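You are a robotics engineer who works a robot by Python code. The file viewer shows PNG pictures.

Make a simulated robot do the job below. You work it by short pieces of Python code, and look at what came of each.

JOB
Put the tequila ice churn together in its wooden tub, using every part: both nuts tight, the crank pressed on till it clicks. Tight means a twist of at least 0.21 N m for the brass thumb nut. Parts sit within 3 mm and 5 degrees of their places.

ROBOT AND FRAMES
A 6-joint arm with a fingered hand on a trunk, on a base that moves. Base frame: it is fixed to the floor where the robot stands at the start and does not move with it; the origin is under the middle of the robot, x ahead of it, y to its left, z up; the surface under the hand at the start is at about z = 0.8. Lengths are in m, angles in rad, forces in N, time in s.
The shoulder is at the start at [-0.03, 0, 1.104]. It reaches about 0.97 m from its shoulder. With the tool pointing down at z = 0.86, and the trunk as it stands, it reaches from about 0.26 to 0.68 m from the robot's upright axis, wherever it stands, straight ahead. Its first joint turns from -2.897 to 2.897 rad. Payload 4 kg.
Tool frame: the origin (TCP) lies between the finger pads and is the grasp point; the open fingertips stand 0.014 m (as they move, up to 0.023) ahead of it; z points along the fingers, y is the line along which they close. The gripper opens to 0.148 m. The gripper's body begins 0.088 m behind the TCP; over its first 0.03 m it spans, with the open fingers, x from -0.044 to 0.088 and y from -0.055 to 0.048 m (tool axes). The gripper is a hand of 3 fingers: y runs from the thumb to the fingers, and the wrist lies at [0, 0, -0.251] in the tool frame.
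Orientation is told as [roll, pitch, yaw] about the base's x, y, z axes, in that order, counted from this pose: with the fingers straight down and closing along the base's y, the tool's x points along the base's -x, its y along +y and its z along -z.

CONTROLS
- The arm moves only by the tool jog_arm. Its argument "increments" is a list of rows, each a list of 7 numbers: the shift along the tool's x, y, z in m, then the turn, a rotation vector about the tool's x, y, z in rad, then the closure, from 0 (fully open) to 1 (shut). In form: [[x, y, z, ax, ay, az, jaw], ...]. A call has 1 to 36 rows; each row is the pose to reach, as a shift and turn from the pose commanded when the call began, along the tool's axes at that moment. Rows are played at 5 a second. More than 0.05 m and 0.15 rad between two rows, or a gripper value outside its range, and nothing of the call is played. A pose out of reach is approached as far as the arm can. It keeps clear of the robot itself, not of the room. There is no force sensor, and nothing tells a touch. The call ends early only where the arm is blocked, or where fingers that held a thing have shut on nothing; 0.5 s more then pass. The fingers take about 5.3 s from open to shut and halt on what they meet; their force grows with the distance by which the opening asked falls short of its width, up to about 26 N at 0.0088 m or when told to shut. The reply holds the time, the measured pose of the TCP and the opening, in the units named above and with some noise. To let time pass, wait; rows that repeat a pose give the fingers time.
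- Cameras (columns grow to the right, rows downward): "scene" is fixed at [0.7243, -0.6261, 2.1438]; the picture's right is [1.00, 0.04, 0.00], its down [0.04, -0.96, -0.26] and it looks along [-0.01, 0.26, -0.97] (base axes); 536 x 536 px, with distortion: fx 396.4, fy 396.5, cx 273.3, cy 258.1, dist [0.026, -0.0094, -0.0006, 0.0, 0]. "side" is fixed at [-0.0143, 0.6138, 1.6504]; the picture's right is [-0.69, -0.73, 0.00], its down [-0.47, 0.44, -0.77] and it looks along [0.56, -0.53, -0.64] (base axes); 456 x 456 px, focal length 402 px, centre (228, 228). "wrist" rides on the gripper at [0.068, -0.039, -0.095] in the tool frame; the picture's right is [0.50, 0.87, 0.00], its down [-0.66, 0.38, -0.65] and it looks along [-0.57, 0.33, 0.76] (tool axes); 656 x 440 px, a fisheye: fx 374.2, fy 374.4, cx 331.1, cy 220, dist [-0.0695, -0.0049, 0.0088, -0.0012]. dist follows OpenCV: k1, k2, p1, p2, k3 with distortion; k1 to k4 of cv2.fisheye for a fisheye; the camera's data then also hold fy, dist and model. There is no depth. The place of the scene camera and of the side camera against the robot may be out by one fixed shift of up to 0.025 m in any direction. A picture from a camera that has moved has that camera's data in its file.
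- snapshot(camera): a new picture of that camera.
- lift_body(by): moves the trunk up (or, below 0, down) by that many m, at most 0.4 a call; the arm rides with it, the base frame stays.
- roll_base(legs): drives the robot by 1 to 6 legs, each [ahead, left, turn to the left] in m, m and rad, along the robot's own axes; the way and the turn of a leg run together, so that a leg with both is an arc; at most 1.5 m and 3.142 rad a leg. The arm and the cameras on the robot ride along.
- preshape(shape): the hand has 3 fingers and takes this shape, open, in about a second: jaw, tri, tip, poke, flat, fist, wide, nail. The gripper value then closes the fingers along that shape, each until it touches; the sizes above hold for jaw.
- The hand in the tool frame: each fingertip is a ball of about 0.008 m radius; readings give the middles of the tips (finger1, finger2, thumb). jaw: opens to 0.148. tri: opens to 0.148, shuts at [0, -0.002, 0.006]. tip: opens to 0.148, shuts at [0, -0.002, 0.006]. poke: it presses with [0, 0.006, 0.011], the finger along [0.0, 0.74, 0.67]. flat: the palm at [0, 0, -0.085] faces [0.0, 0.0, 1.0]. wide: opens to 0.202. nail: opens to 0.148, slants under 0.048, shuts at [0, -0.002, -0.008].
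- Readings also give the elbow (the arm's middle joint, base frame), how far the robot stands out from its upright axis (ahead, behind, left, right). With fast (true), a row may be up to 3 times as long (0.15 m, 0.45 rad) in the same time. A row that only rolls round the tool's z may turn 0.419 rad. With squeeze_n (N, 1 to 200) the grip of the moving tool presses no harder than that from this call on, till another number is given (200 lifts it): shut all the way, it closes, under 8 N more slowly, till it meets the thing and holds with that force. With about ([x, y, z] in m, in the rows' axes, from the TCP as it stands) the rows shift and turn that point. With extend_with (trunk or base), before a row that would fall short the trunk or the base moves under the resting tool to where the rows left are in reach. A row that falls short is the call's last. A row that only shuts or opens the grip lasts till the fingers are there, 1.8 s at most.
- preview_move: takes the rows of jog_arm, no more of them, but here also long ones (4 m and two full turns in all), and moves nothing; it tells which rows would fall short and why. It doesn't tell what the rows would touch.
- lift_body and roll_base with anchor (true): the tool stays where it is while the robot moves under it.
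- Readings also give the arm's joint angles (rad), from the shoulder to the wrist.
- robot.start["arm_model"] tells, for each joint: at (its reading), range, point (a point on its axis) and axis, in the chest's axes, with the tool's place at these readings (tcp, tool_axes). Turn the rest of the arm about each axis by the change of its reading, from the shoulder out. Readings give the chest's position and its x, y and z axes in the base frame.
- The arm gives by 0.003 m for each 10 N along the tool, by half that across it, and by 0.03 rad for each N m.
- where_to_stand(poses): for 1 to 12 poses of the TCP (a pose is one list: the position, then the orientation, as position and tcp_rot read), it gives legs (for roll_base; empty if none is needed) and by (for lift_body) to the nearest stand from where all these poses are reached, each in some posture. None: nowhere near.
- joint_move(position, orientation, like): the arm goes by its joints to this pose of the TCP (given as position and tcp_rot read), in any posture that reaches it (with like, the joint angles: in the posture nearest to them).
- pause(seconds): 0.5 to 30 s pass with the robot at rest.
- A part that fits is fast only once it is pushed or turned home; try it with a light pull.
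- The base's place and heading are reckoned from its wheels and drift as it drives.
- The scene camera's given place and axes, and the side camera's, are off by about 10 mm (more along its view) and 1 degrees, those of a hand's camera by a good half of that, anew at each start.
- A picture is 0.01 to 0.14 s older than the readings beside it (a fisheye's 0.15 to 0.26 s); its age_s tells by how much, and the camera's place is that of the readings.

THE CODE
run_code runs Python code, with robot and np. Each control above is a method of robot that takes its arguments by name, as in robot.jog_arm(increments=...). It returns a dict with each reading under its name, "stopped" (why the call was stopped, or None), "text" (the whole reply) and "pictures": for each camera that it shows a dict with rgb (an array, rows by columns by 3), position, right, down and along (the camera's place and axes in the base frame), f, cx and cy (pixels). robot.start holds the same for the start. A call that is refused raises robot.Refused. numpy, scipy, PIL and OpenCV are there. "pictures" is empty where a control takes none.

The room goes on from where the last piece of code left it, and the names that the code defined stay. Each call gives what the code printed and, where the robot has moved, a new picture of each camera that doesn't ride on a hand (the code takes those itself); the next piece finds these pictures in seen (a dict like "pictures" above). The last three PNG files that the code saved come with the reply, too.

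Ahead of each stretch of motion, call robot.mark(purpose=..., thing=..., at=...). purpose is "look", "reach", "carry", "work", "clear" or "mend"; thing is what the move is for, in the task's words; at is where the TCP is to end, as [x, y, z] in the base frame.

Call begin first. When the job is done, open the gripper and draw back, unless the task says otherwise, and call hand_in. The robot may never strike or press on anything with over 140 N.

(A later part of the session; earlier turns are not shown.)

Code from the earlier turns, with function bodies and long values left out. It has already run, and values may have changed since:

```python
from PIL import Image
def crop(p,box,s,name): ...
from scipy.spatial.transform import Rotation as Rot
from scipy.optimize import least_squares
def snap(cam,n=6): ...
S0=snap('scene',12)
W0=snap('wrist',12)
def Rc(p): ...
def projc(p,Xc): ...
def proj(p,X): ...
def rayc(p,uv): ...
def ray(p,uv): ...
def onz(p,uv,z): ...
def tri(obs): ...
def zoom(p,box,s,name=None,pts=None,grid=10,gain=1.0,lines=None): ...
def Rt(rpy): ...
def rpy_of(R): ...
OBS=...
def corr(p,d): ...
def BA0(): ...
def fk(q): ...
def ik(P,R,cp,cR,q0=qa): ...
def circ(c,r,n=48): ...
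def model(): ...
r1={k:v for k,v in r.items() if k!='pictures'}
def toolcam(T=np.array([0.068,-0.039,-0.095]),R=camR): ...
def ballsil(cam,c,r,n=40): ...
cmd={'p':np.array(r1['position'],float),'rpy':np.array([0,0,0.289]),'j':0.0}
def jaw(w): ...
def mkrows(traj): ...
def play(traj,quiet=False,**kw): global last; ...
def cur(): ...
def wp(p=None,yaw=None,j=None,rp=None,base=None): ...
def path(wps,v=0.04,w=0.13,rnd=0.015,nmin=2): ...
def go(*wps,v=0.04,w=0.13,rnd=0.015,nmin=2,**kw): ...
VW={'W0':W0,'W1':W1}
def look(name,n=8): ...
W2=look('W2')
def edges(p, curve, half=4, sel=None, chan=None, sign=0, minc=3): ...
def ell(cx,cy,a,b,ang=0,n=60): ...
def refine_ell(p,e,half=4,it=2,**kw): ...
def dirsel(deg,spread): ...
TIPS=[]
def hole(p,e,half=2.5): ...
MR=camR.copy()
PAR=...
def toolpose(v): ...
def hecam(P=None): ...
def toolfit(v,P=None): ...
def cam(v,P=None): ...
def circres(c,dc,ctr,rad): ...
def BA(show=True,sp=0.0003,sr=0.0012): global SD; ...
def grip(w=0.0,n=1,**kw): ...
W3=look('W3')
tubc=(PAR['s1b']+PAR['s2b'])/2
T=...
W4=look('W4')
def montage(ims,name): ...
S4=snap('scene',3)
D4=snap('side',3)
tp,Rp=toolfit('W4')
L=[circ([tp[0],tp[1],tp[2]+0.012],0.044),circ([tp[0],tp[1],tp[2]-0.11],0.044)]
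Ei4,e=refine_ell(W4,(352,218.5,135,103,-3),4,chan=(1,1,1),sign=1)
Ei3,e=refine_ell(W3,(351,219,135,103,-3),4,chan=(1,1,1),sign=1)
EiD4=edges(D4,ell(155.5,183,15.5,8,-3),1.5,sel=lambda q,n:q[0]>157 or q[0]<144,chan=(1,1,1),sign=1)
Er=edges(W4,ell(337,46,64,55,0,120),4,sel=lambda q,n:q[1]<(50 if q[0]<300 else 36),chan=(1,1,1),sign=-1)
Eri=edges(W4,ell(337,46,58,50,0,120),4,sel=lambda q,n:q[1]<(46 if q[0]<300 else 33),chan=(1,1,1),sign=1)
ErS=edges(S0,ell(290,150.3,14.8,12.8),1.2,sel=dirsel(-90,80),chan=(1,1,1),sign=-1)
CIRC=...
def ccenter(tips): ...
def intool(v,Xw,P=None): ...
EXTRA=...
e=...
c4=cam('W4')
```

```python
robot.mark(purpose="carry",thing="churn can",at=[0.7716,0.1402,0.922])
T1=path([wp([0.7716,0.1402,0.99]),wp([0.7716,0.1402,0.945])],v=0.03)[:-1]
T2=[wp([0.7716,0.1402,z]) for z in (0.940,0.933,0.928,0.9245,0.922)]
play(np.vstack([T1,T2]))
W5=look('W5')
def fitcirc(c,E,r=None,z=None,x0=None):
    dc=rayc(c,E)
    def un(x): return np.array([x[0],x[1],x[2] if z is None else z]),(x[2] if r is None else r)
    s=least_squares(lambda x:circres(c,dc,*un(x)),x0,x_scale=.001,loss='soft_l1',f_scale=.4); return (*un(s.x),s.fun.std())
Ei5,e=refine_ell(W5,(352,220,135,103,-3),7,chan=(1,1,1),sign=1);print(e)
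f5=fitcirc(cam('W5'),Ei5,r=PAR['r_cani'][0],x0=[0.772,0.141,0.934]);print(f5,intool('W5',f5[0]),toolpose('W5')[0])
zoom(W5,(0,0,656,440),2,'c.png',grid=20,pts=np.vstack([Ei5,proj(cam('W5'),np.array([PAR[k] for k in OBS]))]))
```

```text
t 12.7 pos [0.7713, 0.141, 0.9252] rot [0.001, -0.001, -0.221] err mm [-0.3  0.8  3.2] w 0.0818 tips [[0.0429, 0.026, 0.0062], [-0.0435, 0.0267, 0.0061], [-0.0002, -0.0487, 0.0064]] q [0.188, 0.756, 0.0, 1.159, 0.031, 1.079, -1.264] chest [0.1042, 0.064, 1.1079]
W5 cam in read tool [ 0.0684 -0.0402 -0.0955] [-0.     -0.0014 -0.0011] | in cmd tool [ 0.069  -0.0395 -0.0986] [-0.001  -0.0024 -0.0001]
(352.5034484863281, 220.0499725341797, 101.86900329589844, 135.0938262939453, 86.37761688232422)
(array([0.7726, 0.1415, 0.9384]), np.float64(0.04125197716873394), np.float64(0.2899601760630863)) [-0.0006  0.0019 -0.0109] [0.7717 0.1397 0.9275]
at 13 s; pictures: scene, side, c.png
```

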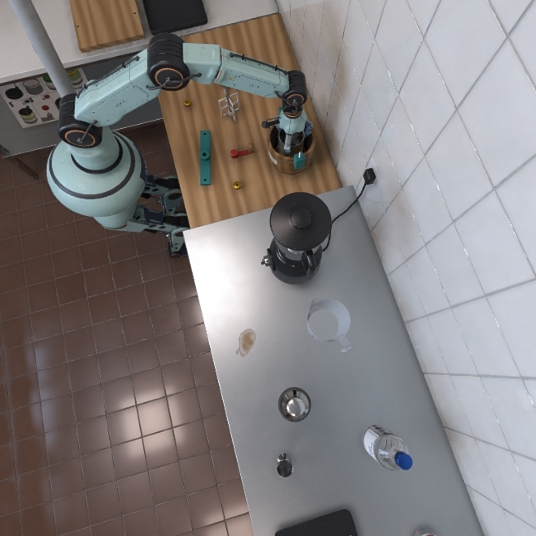

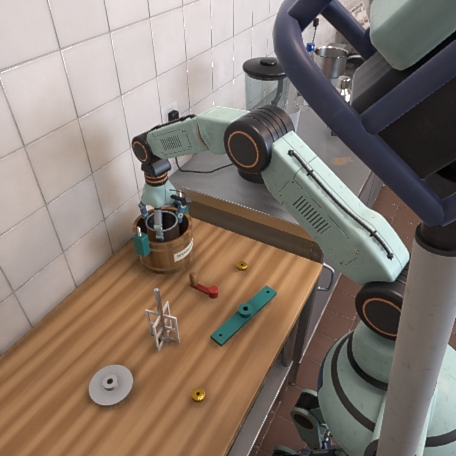

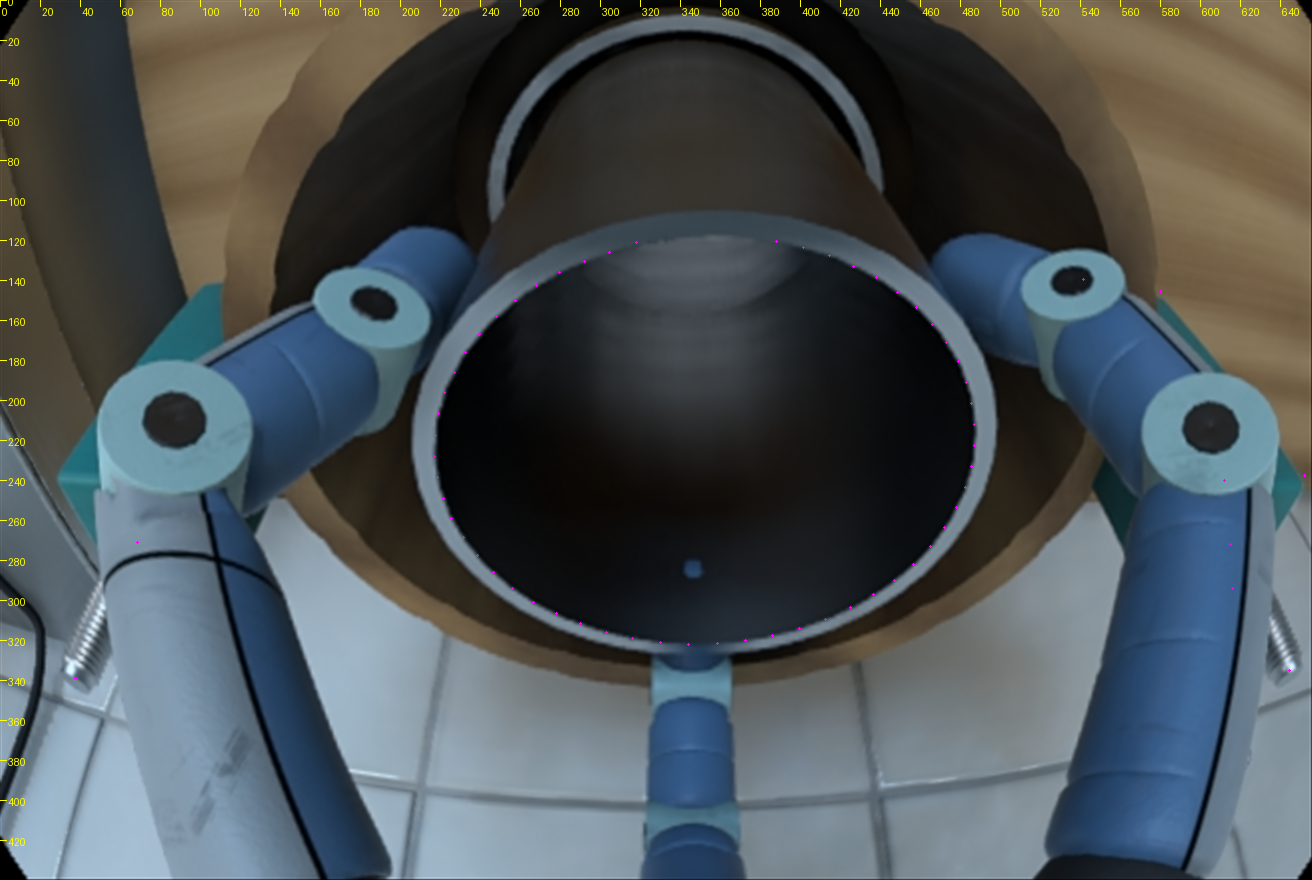

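```python
robot.mark(purpose="clear",thing="churn can",at=[0.7716,0.1402,1.02])
cmdj=jaw(0.104)
T0=[wp(j=cmdj)]
c0=dict(cmd); cmd['j']=cmdj
T1=path([wp([0.7716,0.1402,0.96]),wp([0.7716,0.1402,1.02],j=jaw(0.10))],v=0.035); cmd['j']=c0['j']
play(np.vstack([T0,T1]))
W6=look('W6')
zoom(W6,(0,0,656,440),2,'c.png',grid=20,pts=proj(cam('W6'),np.array([PAR[k] for k in OBS])),lines=[proj(cam('W6'),circ([*PAR['ring'][:2],0.938],.0413))])
```

```text
t 15.2 pos [0.7699, 0.1415, 1.0202] rot [0.001, 0.001, -0.221] err mm [-1.7  1.3  0.2] w 0.1004 tips [[0.049, 0.0292, 0.0066], [-0.0501, 0.0284, 0.0059], [0.0001, -0.0575, 0.0064]] q [0.192, 0.663, 0.0, 1.052, 0.03, 1.278, -1.26] chest [0.1074, 0.0634, 1.1082]
W6 cam in read tool [ 0.0685 -0.0397 -0.0948] [ 0.0011  0.0003 -0.0021] | in cmd tool [ 0.0704 -0.0388 -0.095 ] [ 0.0001  0.0013 -0.0011]
at 15 s; pictures: scene, side, c.png
```

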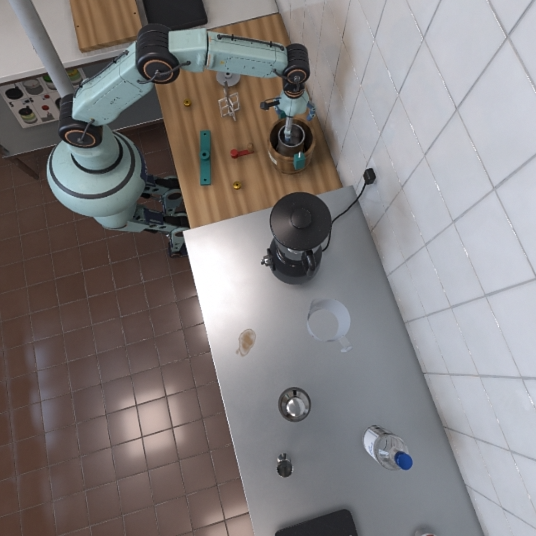

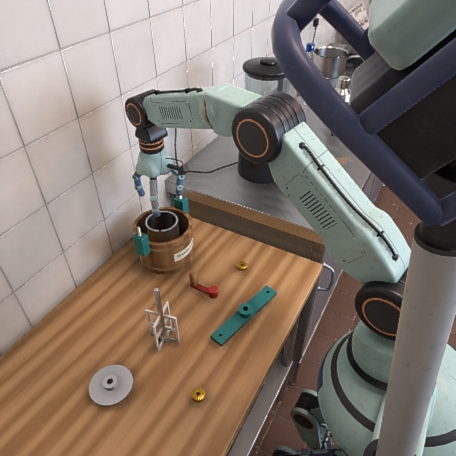

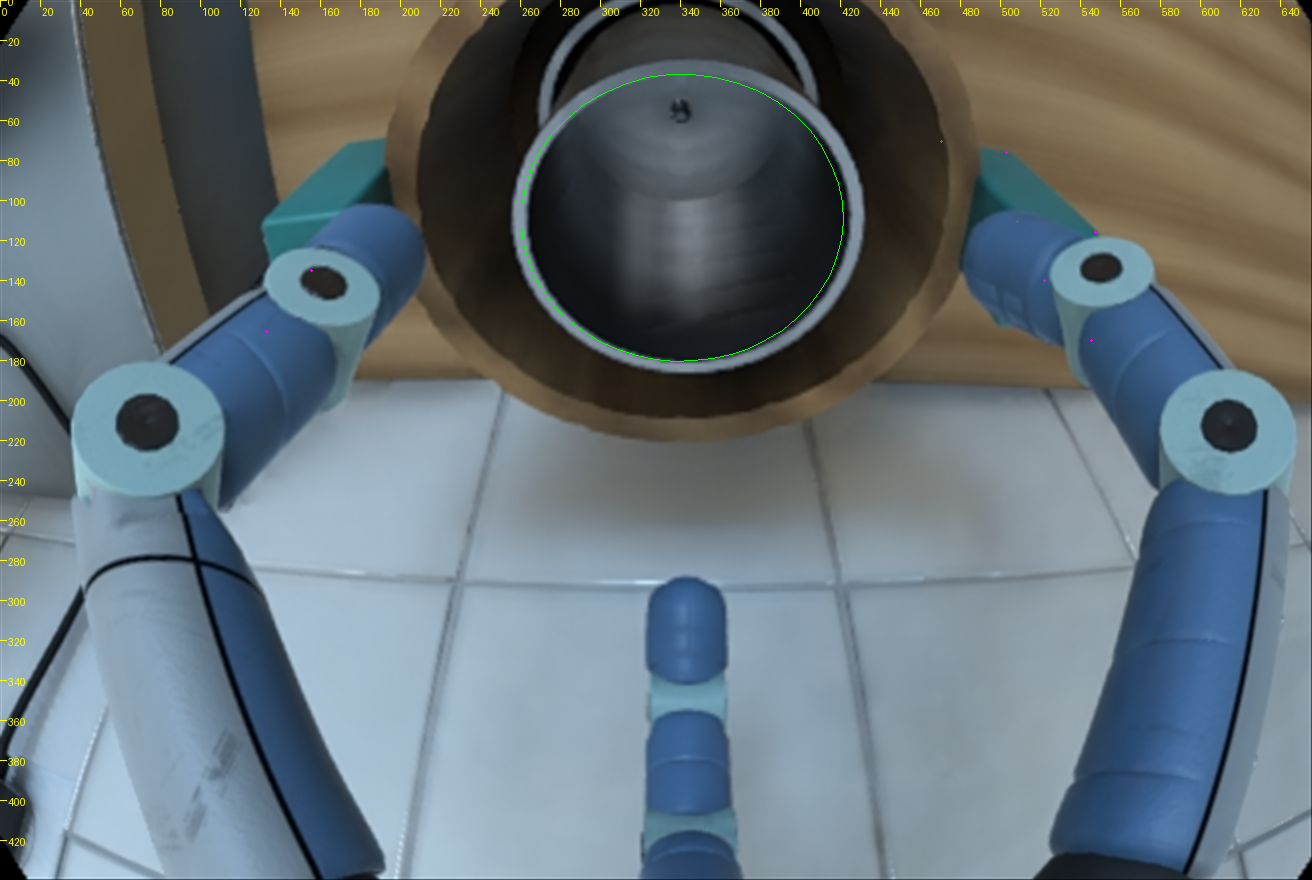

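```python
MT=np.array([0.0683,-0.0394,-0.0947])
Ei6,e=refine_ell(W6,(344,108.5,80.5,72),3,chan=(1,1,1),sign=1);print(e)
Eo6,e=refine_ell(W6,(344,108,87.5,78),3);print(e)
S6=snap('scene',4);D6=snap('side',4)
def pedges(v,img,ctr,r,half=3,n=90,**kw): return edges(img,proj(cam(v),circ(ctr,r,n))[:-1],half,**kw)
PAR['can6']=np.array([0.772,0.1425,0.937])
Er5=pedges('W5',W5,PAR['ring'],.0541,sel=lambda q,n:q[1]<88,chan=(1,1,1),sign=-1);Eri5=pedges('W5',W5,PAR['ring'],.0496,sel=lambda q,n:q[1]<72,chan=(1,1,1),sign=1)
Er6=pedges('W6',W6,PAR['ring'],.0541,sel=lambda q,n:q[1]<48,chan=(1,1,1),sign=-1)
EiD6=pedges('D',D6,PAR['can6'],.0405,1.5,sel=lambda q,n:q[0]>161 or q[1]>218,chan=(1,1,1),sign=1)
CIRC+=[('W6','can6','r_cani',Ei6),('W6','can6','r_cano',Eo6),('W5','ring','r_ring',Er5),('W5','ring','r_ringi',Eri5),('W6','ring','r_ring',Er6),('D','can6','r_caniD',EiD6)]
montage([zoom(W5,(20,285,70,355),8),zoom(W5,(606,285,656,355),8),zoom(W6,(325,40,355,70),12),zoom(W2,(313,48,343,78),12)],'a.png')
montage([zoom(W4,(180,410,220,440),8),zoom(W4,(420,410,460,440),8),zoom(W5,(190,380,230,420),8),zoom(W5,(415,378,455,418),8)],'b.png')
montage([zoom(W6,(210,270,250,310),8),zoom(W6,(400,272,440,312),8),zoom(W6,(120,60,190,130),5),zoom(W6,(485,60,555,130),5)],'c.png')
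```

```text
(343.9759216308594, 108.56809997558594, 72.1690673828125, 80.874755859375, 88.47062683105469)
(343.8889465332031, 107.86392211914062, 78.22594451904297, 87.85572052001953, 88.70146942138672)
at 15 s; pictures: a.png, b.png, c.png
```

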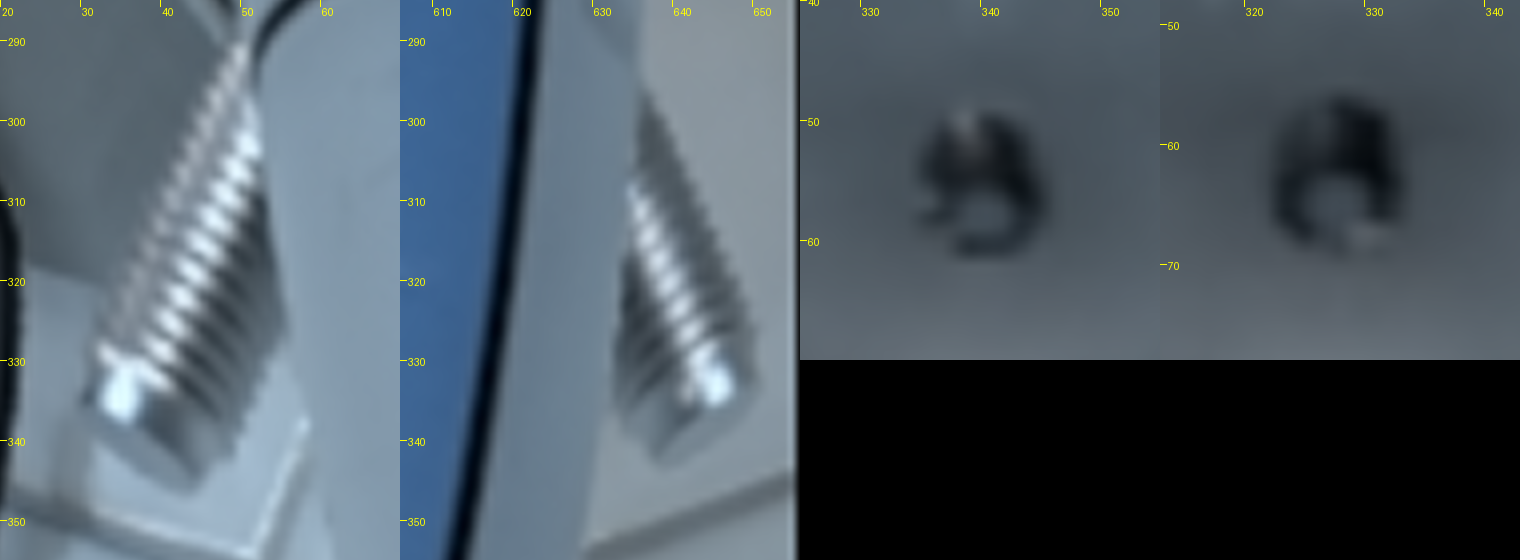

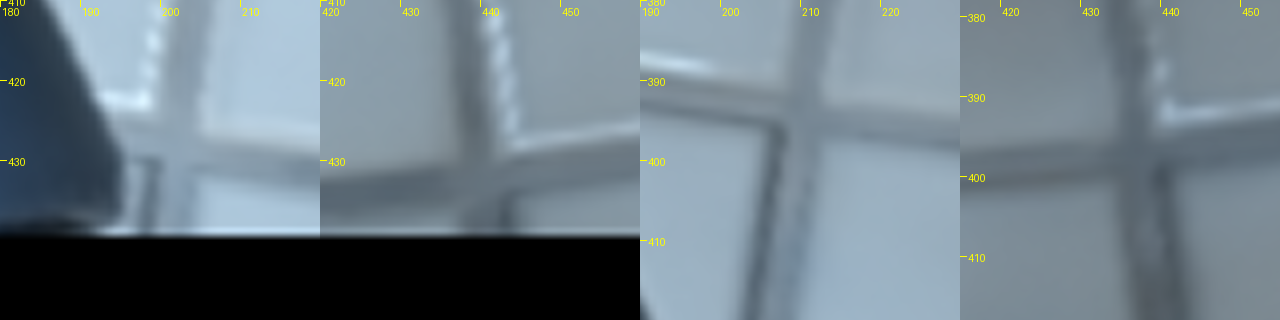

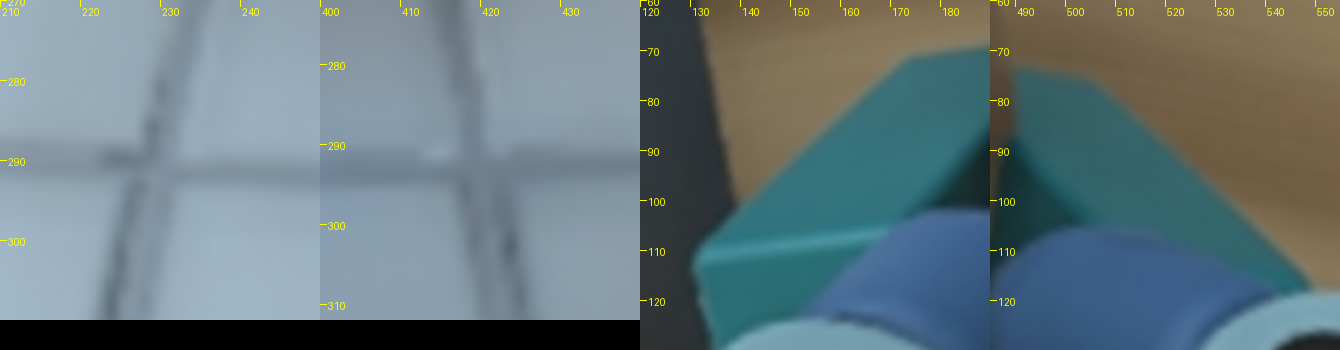

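```python
OBS['s1t']['W5']=(38,341.7);OBS['s2t']['W5']=(644,340)
OBS['tA']={'W5':(210.3,393.7),'W6':(228.8,290.8)};OBS['tB']={'W5':(437.5,397),'W6':(419.7,292.8)}
OBS['p2bno']['W6']=(505.5,76);OBS['p1no']={'W4':(154,85.2),'W6':(130.3,110.8),'W5':(28,239)};OBS['p1bno']={'W4':(189,55.7),'W6':(173.3,71.3)}
OBS['pin2']={'W2':(327.8,65.4)};OBS['pin6']={'W6':(340.2,57.5)};PAR['pin2']=PAR['cantop']-[0,0,.108];PAR['pin6']=PAR['can6']-[0,0,.108]
EXTRA+=[lambda P:(P['pin2']-P['cantop'])[:2]/.0001,lambda P:(P['pin2']-P['cantop']-P['pin6']+P['can6'])/.0002]
for v,f,e,dg in [('W6',2,(188,127,24,25),-40),('W6',0,(506,131,24,25),-140),('W6',1,(343,307,19.5,19),-90)]:
    TIPS.append((v,f,edges(VW[v],ell(*e),4,dirsel(dg,65),chan=(1,0,-1) if f!=1 else (1,1,1),sign=1)))
BA(['he','rt','r_cano','r_cani','ring','can6','pin6','s1t','s2t','s1b','s2b','dtop','lid','bc','hub','nutA','nutB']+['nW%d'%i for i in range(7)])
d=PAR['dtop']
robot.mark(purpose="reach",thing="dasher",at=[d[0],d[1],0.972])
go(wp([0.73,0.175,1.035],-0.15,jaw(0.09)),wp([d[0]+.008,d[1]-.006,1.035],0.25,jaw(0.045)),wp([d[0],d[1],1.008],0.25,jaw(0.04)))
W7=look('W7')
zoom(W7,(0,0,656,440),2,'c.png',grid=20,pts=proj(cam('W7'),np.array([PAR[k] for k in OBS])))
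```

```text
cost 96.9
D rms 0.23 {}
S rms 0.15 {}
W0 rms 0.36 {'dtop': [0.3, 1.3]}
W1 rms 0.25 {'dtop': [-0.1, -0.9]}
W2 rms 0.15 {}
W3 rms 0.01 {}
W4 rms 0.2 {}
W5 rms 0.16 {}
W6 rms 0.18 {}
circ W2 cantop 0.07 0.38
tip W1 2 1.34 0.94
tip W1 0 0.31 2.27
tip W4 0 1.74 1.0
tip W3 0 0.39 1.79
tip W6 2 -1.71 0.64
he [-0.0053 -0.001   0.0047 -0.0003 -0.0014 -0.003 ] +- [0.2 0.4 0.5 1.  1.2 1. ]
rt [0.009] +- [0.3]
r_cano [0.0448] +- [0.1]
r_cani [0.0412] +- [0.1]
ring [0.7722 0.1418 0.8301] +- [0.4 0.3 1.1]
can6 [0.7718 0.1426 0.9383] +- [0.4 0.3 0.7]
pin6 [0.7718 0.1425 0.8309] +- [0.4 0.3 1.4]
s1t [0.7998 0.0511 0.9831] +- [0.5 0.3 0.7]
s2t [0.7443 0.2328 0.9833] +- [0.4 0.4 0.7]
s1b [0.7999 0.0509 0.9543] +- [0.5 0.3 0.7]
s2b [0.7444 0.2328 0.9542] +- [0.4 0.3 0.7]
dtop [0.5401 0.3246 0.9804] +- [0.7 0.7 1.1]
lid [0.5225 0.4869 0.8193] +- [0.5 0.6 0.9]
bc [0.4519 0.1291 0.824 ] +- [0.6 0.5 1.3]
hub [0.5617 0.1417 0.8185] +- [0.7 0.5 1.2]
nutA [0.5775 0.0146 0.8122] +- [0.8 0.7 1.1]
nutB [0.3679 0.3628 0.8121] +- [0.6 0.7 1. ]
nW0 [-0.      0.      0.0002  0.0003 -0.0003 -0.0002] +- [0.3 0.3 0.3 1.  1.  1.2]
nW1 [-0.     -0.0001  0.0001  0.0007 -0.0011  0.0002] +- [0.3 0.3 0.3 1.  1.  0.9]
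nW2 [ 0.0004 -0.0001 -0.     -0.0009 -0.0001  0.0006] +- [0.3 0.2 0.2 1.1 1.1 1.1]
nW3 [ 0.      0.      0.0001 -0.      0.0004  0.    ] +- [0.3 0.3 0.2 1.1 1.1 1.1]
nW4 [-0.0004  0.0003 -0.      0.001   0.0014  0.0001] +- [0.3 0.2 0.2 1.  1.1 1. ]
nW5 [-0.0008  0.0001 -0.0001 -0.0001  0.0002  0.    ] +- [0.3 0.2 0.3 1.  1.  1. ]
nW6 [ 0.0006 -0.0003 -0.0003 -0.0009 -0.0017  0.0003] +- [0.3 0.2 0.3 1.1 1.3 1. ]
t 17.8 pos [0.5399, 0.3227, 1.0076] rot [0.001, 0.001, 0.244] err mm [-0.2 -1.9 -0.4] w 0.0388 tips [[0.0201, 0.0123, 0.0044], [-0.0199, 0.0122, 0.004], [-0.0003, -0.0248, 0.0053]] q [-0.279, 0.246, 0.0, 1.826, -0.049, 0.923, -1.22] chest [0.1073, 0.0633, 1.1082]
W7 cam in read tool [ 0.0683 -0.0375 -0.0936] [-0.0006 -0.0013 -0.002 ] | in cmd tool [ 0.0691 -0.039  -0.0932] [-0.0016 -0.0003  0.0041]
at 18 s; pictures: scene, side, c.png
```

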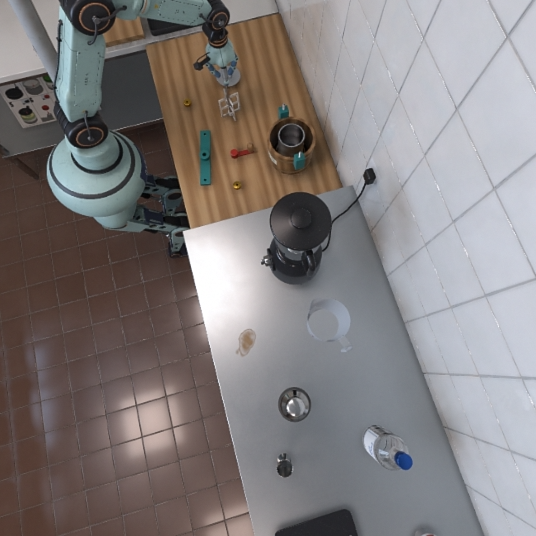

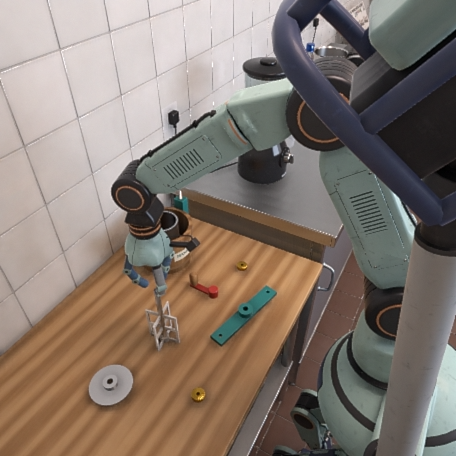

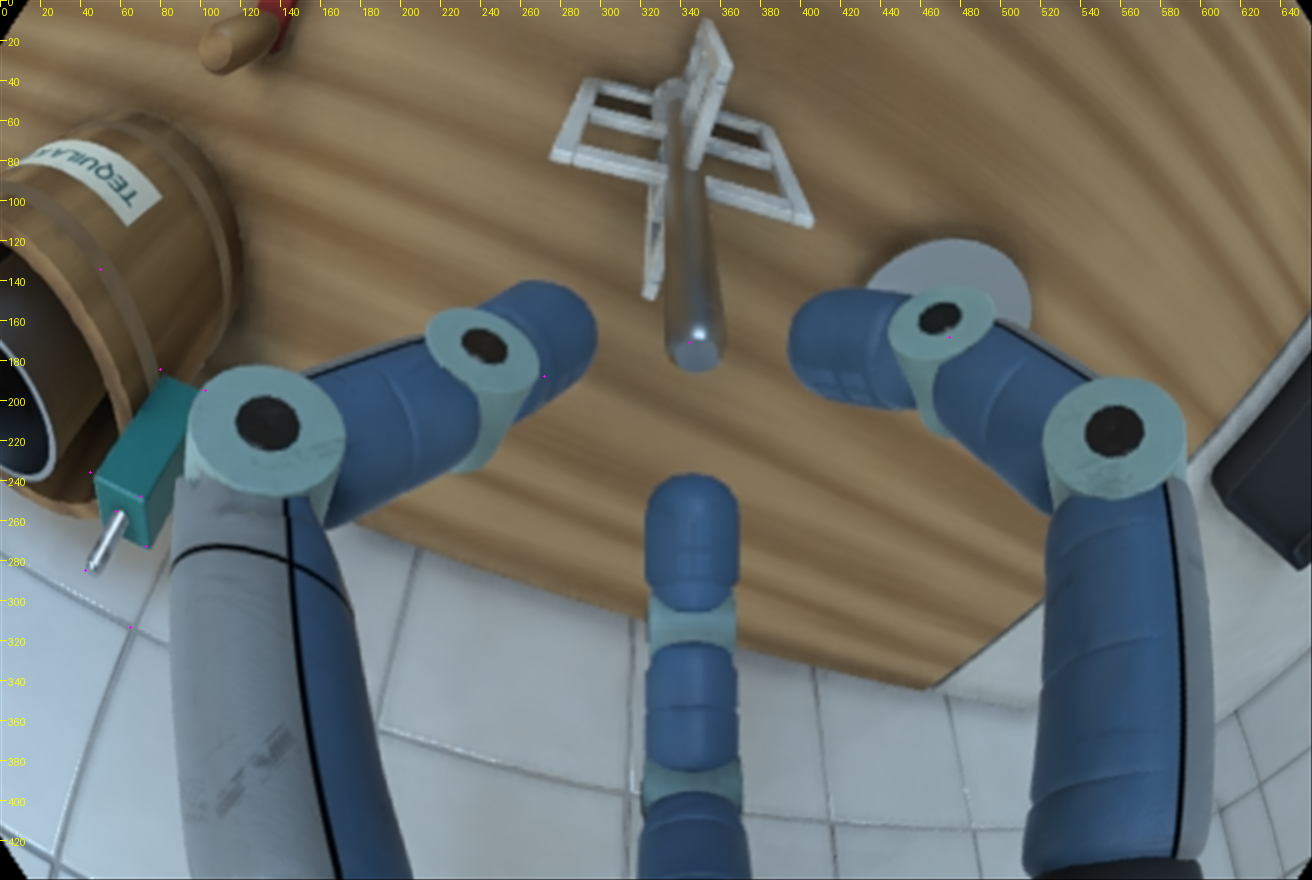

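```python
for v,p in VW.items():
    if v=='W0': continue
    rd=p['rd']; t,R=toolpose(v); pf,Rf=fk(np.array(rd['joint angles'])); cR=np.array(r1['chest axes']).T
    pf=np.array(r1['chest position'])+cR@pf
    print(v,'pstd',(p['pstd']*1e3).round(2),'cam-cmd',((t-p['cmd'][:3])*1e3).round(1),((rpy_of(R)-p['cmd'][3:6])*1e3).round(1),'read-cmd',((np.array(rd['position'])-p['cmd'][:3])*1e3).round(1),'fk-cmd',((pf-p['cmd'][:3])*1e3).round(1),((rpy_of(cR@Rf)-p['cmd'][3:6])*1e3).round(1),rd['robot x, y, heading'])
montage([zoom(W7,(325,150,370,195),10),zoom(W7,(30,175,110,330),6)],'a.png')
zoom(W7,(265,0,420,160),7,'b.png')
```

```text
W1 pstd [0. 0. 0.] cam-cmd [-1.7 -0.2 -1.6] [-1.1  2.3 -0.1] read-cmd [0. 0. 0.] fk-cmd [-0.4  0.8  0.8] [ 0.6 -0.4  0.4] [0.1634, 0.0809, 0.292]
W2 pstd [0. 0. 0.] cam-cmd [-0.4  1.  -1.2] [ 2.9 -0.4 -0.6] read-cmd [0.3 1.5 0. ] fk-cmd [-0.1  1.4  1. ] [ 2.2 -0.1  0.5] [0.1638, 0.0811, 0.292]
W3 pstd [0. 0. 0.] cam-cmd [-0.8 -1.  -3.4] [-0.1  0.1 -1.7] read-cmd [ 0.8 -1.5 -2.1] fk-cmd [-1.  -0.7 -1.3] [ 0.9  1.1 -0.3] [0.1638, 0.0811, 0.292]
W4 pstd [0. 0. 0.] cam-cmd [-0.2  0.  -1.1] [-1.4  0.1 -0.8] read-cmd [ 0.2 -0.4 -1.5] fk-cmd [-0.8  0.   0.6] [-1.7  1.3 -1.5] [0.1638, 0.0811, 0.292]
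W5 pstd [0. 0. 0.] cam-cmd [-0.5  0.1  4.1] [ 1.  -2.4  0.1] read-cmd [-0.3  0.8  3.2] fk-cmd [-0.8  1.   4.2] [-0.9  0.5  2.5] [0.1638, 0.0811, 0.292]
W6 pstd [0. 0. 0.] cam-cmd [-2.1  1.1  0.2] [-0.1  1.3  1.1] read-cmd [-1.7  1.3  0.2] fk-cmd [-1.3  1.4  1.6] [ 0.2 -0.2  0.6] [0.1638, 0.0811, 0.292]
W7 pstd [0. 0. 0.] cam-cmd [-0.7  0.1 -1.4] [ 1.6 -0.3 -4.1] read-cmd [-0.2 -1.9 -0.4] fk-cmd [ 0.3 -0.4  0.3] [ 3.  -0.8 -5.5] [0.1638, 0.0811, 0.292]
at 18 s; pictures: a.png, b.png
```

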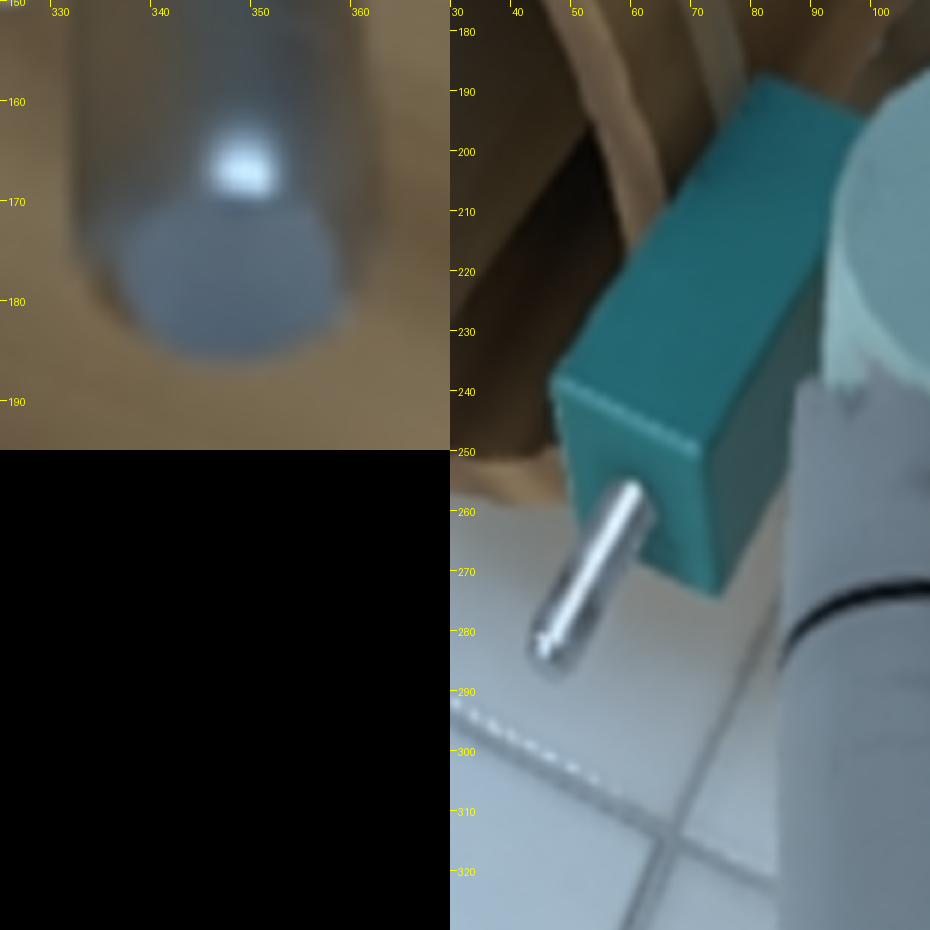

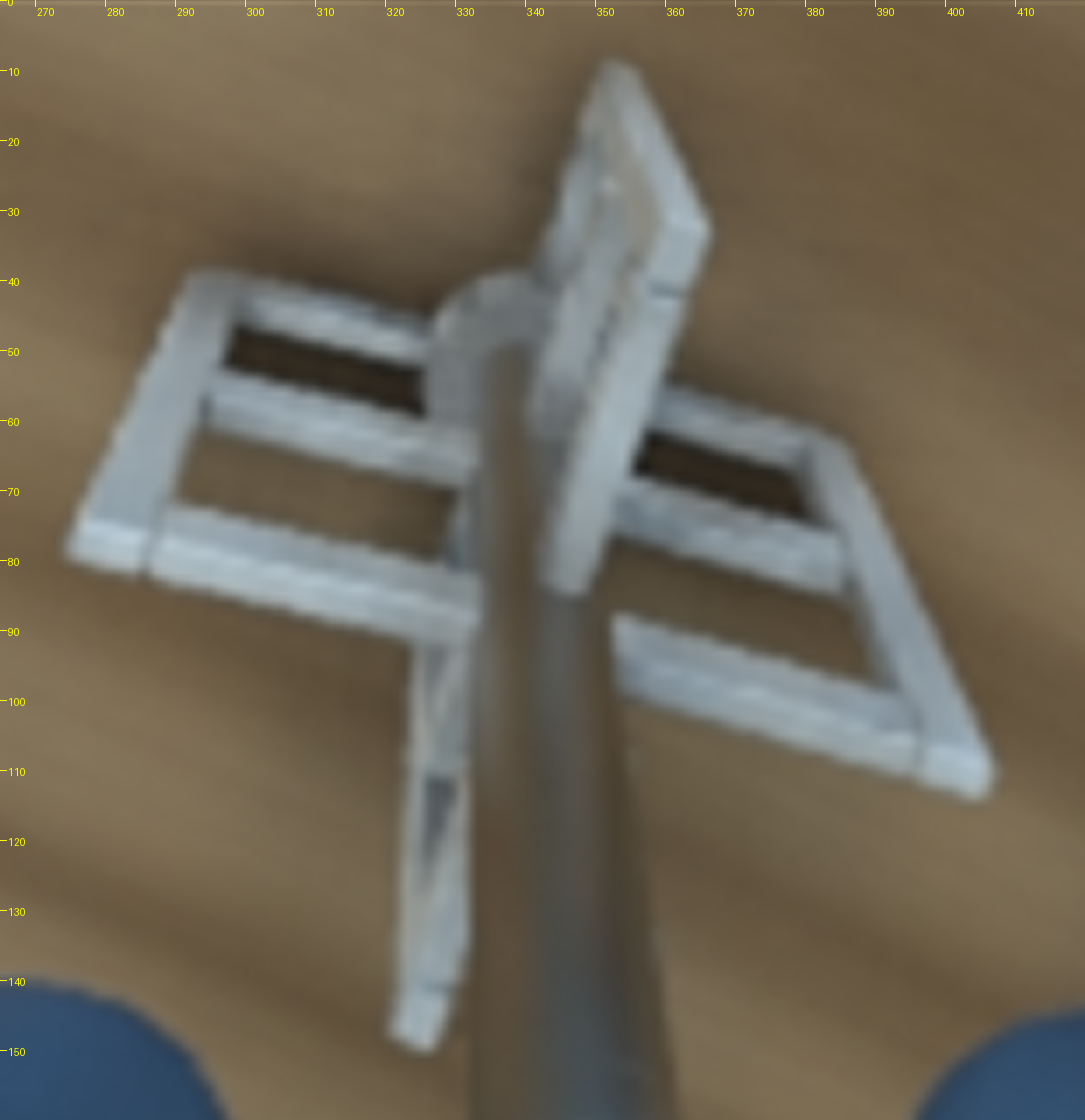

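```python
for k,uv in dict(dtop=(348.3,177.4),s2t=(46.2,285.7),s2b=(60.5,258),p2ni=(46.7,237.5),p2no=(72,249.5),p2fo=(75,275),p2bni=(81.8,186.5),tB=(66.4,314.3)).items(): OBS[k]['W7']=uv
OBS['dtop'].update(W1=(346.3,230.8),W0=(442.8,349.8),D=(156.2,289.0))
CIRC.append(('W7','can6','r_cani',pedges('W7',W7,PAR['can6'],.0412,3,n=150,chan=(1,1,1),sign=1)))
for v,f,e,dg in [('W7',2,(270,168,28,28),-30),('W7',0,(422,172,28,28),-160),('W7',1,(346,259,23,23),-90)]:
    TIPS.append((v,f,edges(VW[v],ell(*e),4,dirsel(dg,70),chan=(1,0,-1),sign=1)))
S7=snap('scene',4)
CIRC.append(('S','can6','r_caniS',pedges('S',S7,PAR['can6'],.0405,1.3,chan=(1,1,1),sign=1)))
KEY=['he','rt','r_cano','r_cani','ring','can6','pin6','s1t','s2t','s1b','s2b','dtop','lid','bc','hub','nutA','nutB']
BA(KEY+['nW%d'%i for i in range(8)],sp=.0005)
print(intool('W7',PAR['dtop']))
h=hecam()
zoom(W7,(220,120,480,300),5,'a.png',lines=[proj(h,ballsil(h,f,PAR['rt'][0])) for f in W7['rd']['fingertips']],pts=np.vstack([t[2] for t in TIPS if t[0]=='W7']))
```

```text
cost 153.1
D rms 0.24 {}
S rms 0.16 {}
W0 rms 0.32 {'dtop': [0.3, 1.3]}
W1 rms 0.21 {}
W2 rms 0.12 {}
W3 rms 0.01 {}
W4 rms 0.17 {}
W5 rms 0.2 {}
W6 rms 0.15 {}
W7 rms 0.28 {}
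circ W2 cantop 0.07 0.38
tip W1 2 1.84 0.97
tip W1 0 0.39 2.55
tip W2 0 0.96 1.5
tip W2 1 -1.32 1.16
tip W4 0 1.72 1.5
tip W3 0 0.5 2.39
tip W6 1 -1.01 1.28
tip W7 2 -1.41 4.56
tip W7 0 -0.69 3.55
tip W7 1 -2.54 2.28
he [-0.0052  0.0008  0.0035  0.0009 -0.0024 -0.0025] +- [0.2 0.3 0.4 1.1 1.2 1.1]
rt [0.0078] +- [0.2]
r_cano [0.0449] +- [0.1]
r_cani [0.0413] +- [0.1]
ring [0.7723 0.1421 0.8317] +- [0.5 0.3 1.1]
can6 [0.7723 0.1429 0.9392] +- [0.5 0.3 0.6]
pin6 [0.7722 0.1429 0.8311] +- [0.5 0.4 1.3]
s1t [0.7998 0.0515 0.9848] +- [0.6 0.4 0.6]
s2t [0.7445 0.2333 0.9849] +- [0.4 0.4 0.6]
s1b [0.7998 0.0513 0.9564] +- [0.6 0.4 0.6]
s2b [0.7446 0.2331 0.9564] +- [0.4 0.3 0.6]
dtop [0.5409 0.3255 0.9836] +- [0.6 0.7 1.1]
lid [0.523  0.4872 0.8214] +- [0.5 0.7 0.9]
bc [0.452  0.1296 0.8264] +- [0.6 0.6 1.2]
hub [0.5617 0.1421 0.8207] +- [0.7 0.5 1.2]
nutA [0.5774 0.0151 0.8145] +- [0.9 0.7 1. ]
nutB [0.3684 0.3632 0.8145] +- [0.6 0.8 1. ]
nW0 [-0.      0.      0.0005  0.0005 -0.0003 -0.0002] +- [0.5 0.5 0.5 1.  1.  1.2]
nW1 [ 0.0001  0.0001  0.0004  0.0011 -0.0011  0.0003] +- [0.4 0.4 0.4 1.1 1.1 0.9]
nW2 [ 0.0006 -0.0001  0.0002 -0.0008 -0.      0.0003] +- [0.3 0.3 0.3 1.1 1.1 1. ]
nW3 [ 0.0001  0.      0.0002  0.0001  0.0004 -0.    ] +- [0.4 0.4 0.4 1.1 1.1 1.1]
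nW4 [-0.0006  0.0007 -0.0002  0.0009  0.0009 -0.0002] +- [0.4 0.3 0.3 1.  1.1 1. ]
nW5 [-0.0011  0.0004 -0.0004 -0.0002 -0.0004 -0.    ] +- [0.4 0.3 0.3 1.  1.  1. ]
nW6 [ 0.0006 -0.0002 -0.0009 -0.0001 -0.0008  0.0004] +- [0.4 0.3 0.4 1.  1.1 1. ]
nW7 [ 0.     -0.0018  0.0001 -0.0008 -0.0002 -0.0003] +- [0.4 0.4 0.4 1.2 1.  1. ]
[-0.002   0.0021  0.0231]
at 18 s; pictures: a.png
```

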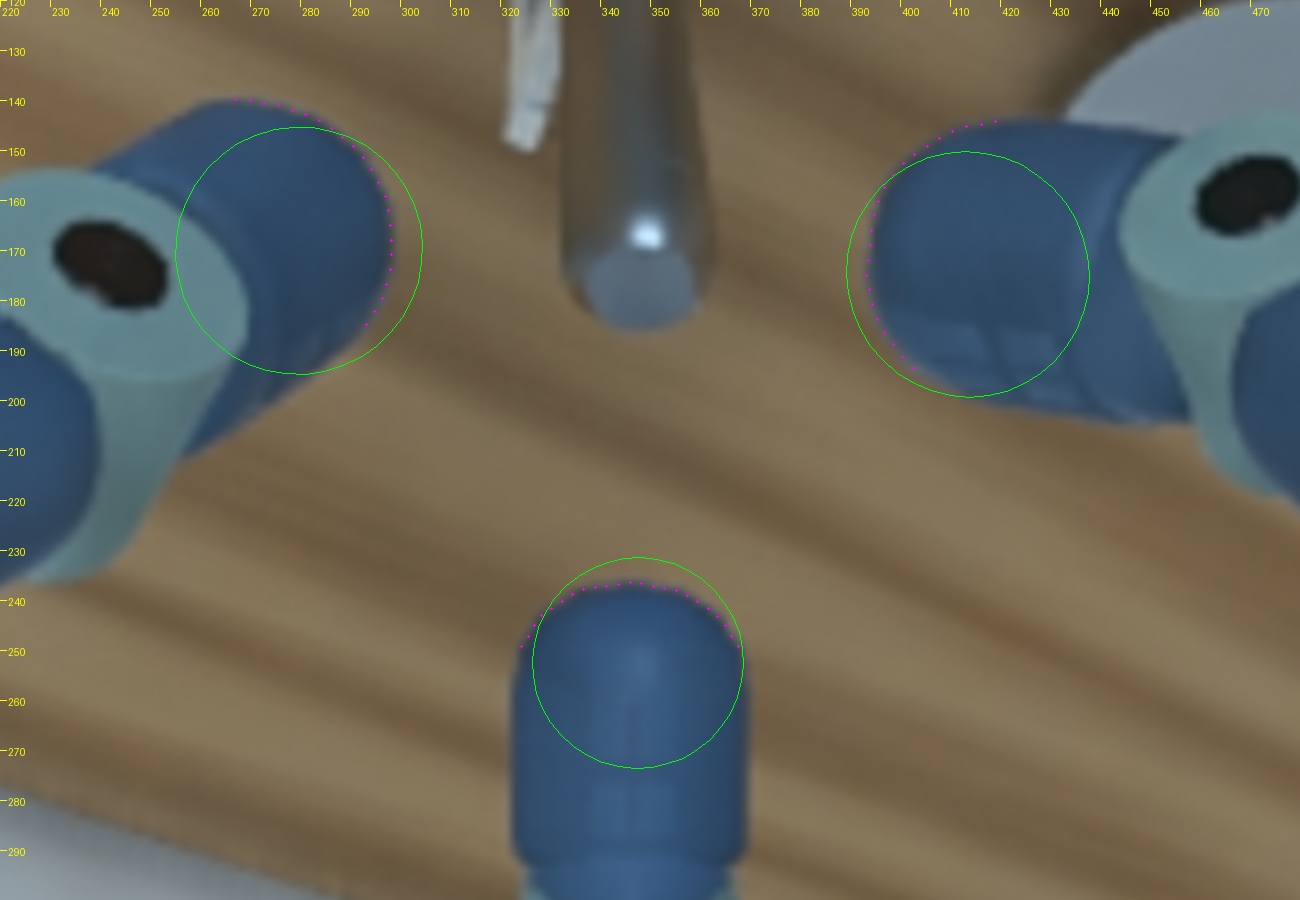

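```python
def toolpose(v):
    p=VW[v]; R=Rc(p)@MR.T; t=p['position']-R@MT; rd=p['rd']
    Rr=Rt(rd['tcp_rot']); Rm=Rot.from_rotvec(Rot.from_matrix(Rr@R.T).as_rotvec()/2).as_matrix()@R
    return (t+np.array(rd['position']))/2,Rm
TIPS2=list(TIPS);TIPS=[]
_tr={}
def tipres(P):
    h=hecam(P);Rh=Rc(h);r=[]
    for i,(v,fi,E) in enumerate(TIPS2):
        if i not in _tr: _tr[i]=rayc(W0,E)
        f=np.array(VW[v]['rd']['fingertips'][fi]); u=f*[1,1,0]; u/=np.linalg.norm(u); f=f+u*P['t'+v][0]+[0,0,P['t'+v][1]]
        c=f-h['position']; L=np.linalg.norm(c)
        e=(np.arccos(np.clip(_tr[i]@Rh.T@c/L,-1,1))-np.arcsin(P['rt'][0]/L))*374; r.append(e/1.3*np.sqrt(3/len(e)))
    for v in sorted({t[0] for t in TIPS2}): r.append(P['t'+v]/np.array([.002,.001]))
    return np.concatenate(r)
for v in {t[0] for t in TIPS2}: PAR['t'+v]=np.zeros(2)
EXTRA.append(tipres)
BA(KEY+['nW%d'%i for i in range(8)]+[k for k in PAR if k[:2]=='tW'],sp=.0005,sr=.001)
print(intool('W7',PAR['dtop']))
for v in VW:
    if v!='W0': print(v,((toolfit(v)[0]-VW[v]['cmd'][:3])*1e3).round(1))
d=PAR['dtop']
robot.mark(purpose="reach",thing="dasher",at=[d[0],d[1],0.971])
go(wp([d[0]+.0003,d[1]+.0005,0.971],j=jaw(0.027)),v=0.02)
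grip(0,squeeze_n=12)
W8=look('W8')
zoom(W8,(0,0,656,440),2,'c.png',grid=20,pts=proj(cam('W8'),np.array([PAR[k] for k in OBS])))
```

```text
cost 88.2
D rms 0.24 {}
S rms 0.17 {}
W0 rms 0.3 {'dtop': [0.3, 1.2]}
W1 rms 0.2 {}
W2 rms 0.11 {}
W3 rms 0.05 {}
W4 rms 0.18 {}
W5 rms 0.23 {}
W6 rms 0.16 {}
W7 rms 0.25 {}
circ W2 cantop 0.04 0.38
he [-0.0053 -0.0005  0.0029  0.0011 -0.0014 -0.0026] +- [0.2 0.5 0.8 1.1 1.2 1. ]
rt [0.0091] +- [0.3]
r_cano [0.0449] +- [0.1]
r_cani [0.0413] +- [0.1]
ring [0.7713 0.1417 0.8315] +- [0.5 0.4 1.2]
can6 [0.7714 0.1424 0.9391] +- [0.5 0.4 0.9]
pin6 [0.7713 0.1424 0.8311] +- [0.5 0.4 1.5]
s1t [0.7988 0.051  0.9845] +- [0.6 0.5 0.9]
s2t [0.7437 0.2327 0.9847] +- [0.5 0.4 0.9]
s1b [0.7987 0.0509 0.9564] +- [0.6 0.5 0.9]
s2b [0.7437 0.2326 0.9564] +- [0.5 0.4 0.9]
dtop [0.5402 0.3248 0.9836] +- [0.6 0.7 1.2]
lid [0.5222 0.4866 0.8215] +- [0.6 0.7 1.1]
bc [0.4512 0.1291 0.8265] +- [0.6 0.6 1.4]
hub [0.561  0.1416 0.8208] +- [0.7 0.5 1.4]
nutA [0.5765 0.0147 0.8147] +- [0.9 0.7 1.2]
nutB [0.3676 0.3626 0.8147] +- [0.7 0.8 1.2]
nW0 [-0.      0.      0.0002  0.0002  0.0001 -0.0002] +- [0.5 0.5 0.4 0.9 0.9 1. ]
nW1 [-0.0003  0.0002 -0.      0.0007 -0.0001  0.0001] +- [0.4 0.4 0.3 0.9 0.9 0.8]
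nW2 [ 0.0005 -0.0001  0.     -0.0004  0.      0.0001] +- [0.3 0.3 0.3 0.9 0.9 0.9]
nW3 [-0.      0.0002  0.0001 -0.0001  0.0003 -0.    ] +- [0.4 0.4 0.3 0.9 0.9 1. ]
nW4 [-0.0003  0.0007  0.0001  0.0001  0.0007 -0.0001] +- [0.3 0.3 0.3 0.8 0.9 0.9]
nW5 [-0.0008 -0.      0.0001 -0.0001 -0.0005 -0.0002] +- [0.4 0.3 0.3 0.9 0.9 0.9]
nW6 [ 0.0009 -0.0004 -0.0007 -0.0003 -0.0007  0.0004] +- [0.4 0.3 0.3 0.9 1.  0.9]
nW7 [ 0.0001 -0.0005  0.0001 -0.0003 -0.0002  0.0003] +- [0.4 0.3 0.3 1.  0.9 0.9]
tW6 [ 0.0013 -0.0002] +- [0.4 0.5]
tW1 [ 0.0001 -0.0004] +- [0.6 0.5]
tW2 [ 0.0012 -0.0002] +- [0.5 0.5]
tW7 [0.0033 0.0009] +- [0.3 0.6]
tW3 [ 0.0013 -0.0001] +- [0.5 0.5]
tW4 [0.0012 0.    ] +- [0.5 0.5]
[-0.0008  0.0015  0.0236]
W1 [-1.2  0.  -0.8]
W2 [ 0.5  1.2 -0.6]
W3 [-0.  -1.1 -2.7]
W4 [-0.3  0.5 -1.2]
W5 [-1.2  0.4  3.8]
W6 [-1.   0.8 -0.5]
W7 [-0.3 -1.4 -0.8]
t 19.1 pos [0.5403, 0.3258, 0.9699] rot [0.003, 0.001, 0.244] err mm [-0.2  0.5 -1.1] w 0.0255 tips [[0.0126, 0.0068, 0.0027], [-0.0106, 0.0065, 0.0021], [0.0007, -0.0168, 0.0044]] q [-0.279, 0.304, 0.0, 1.861, -0.052, 0.831, -1.216] chest [0.1073, 0.0634, 1.1082]
t 20.6 pos [0.5403, 0.3259, 0.9697] rot [0.003, 0.001, 0.244] err mm [-0.2  0.6 -1.3] w 0.0083 tips [[0.0107, 0.007, 0.0061], [-0.0079, 0.0057, 0.0054], [0.0004, -0.0113, 0.005]] q [-0.279, 0.304, 0.0, 1.861, -0.052, 0.831, -1.215] chest [0.1074, 0.0634, 1.1082]
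W8 cam in read tool [ 0.0693 -0.0395 -0.0936] [ 0.0001 -0.0005 -0.0017] | in cmd tool [ 0.0696 -0.0387 -0.0923] [-0.0029  0.0005  0.0044]
at 21 s; pictures: scene, side, c.png
```

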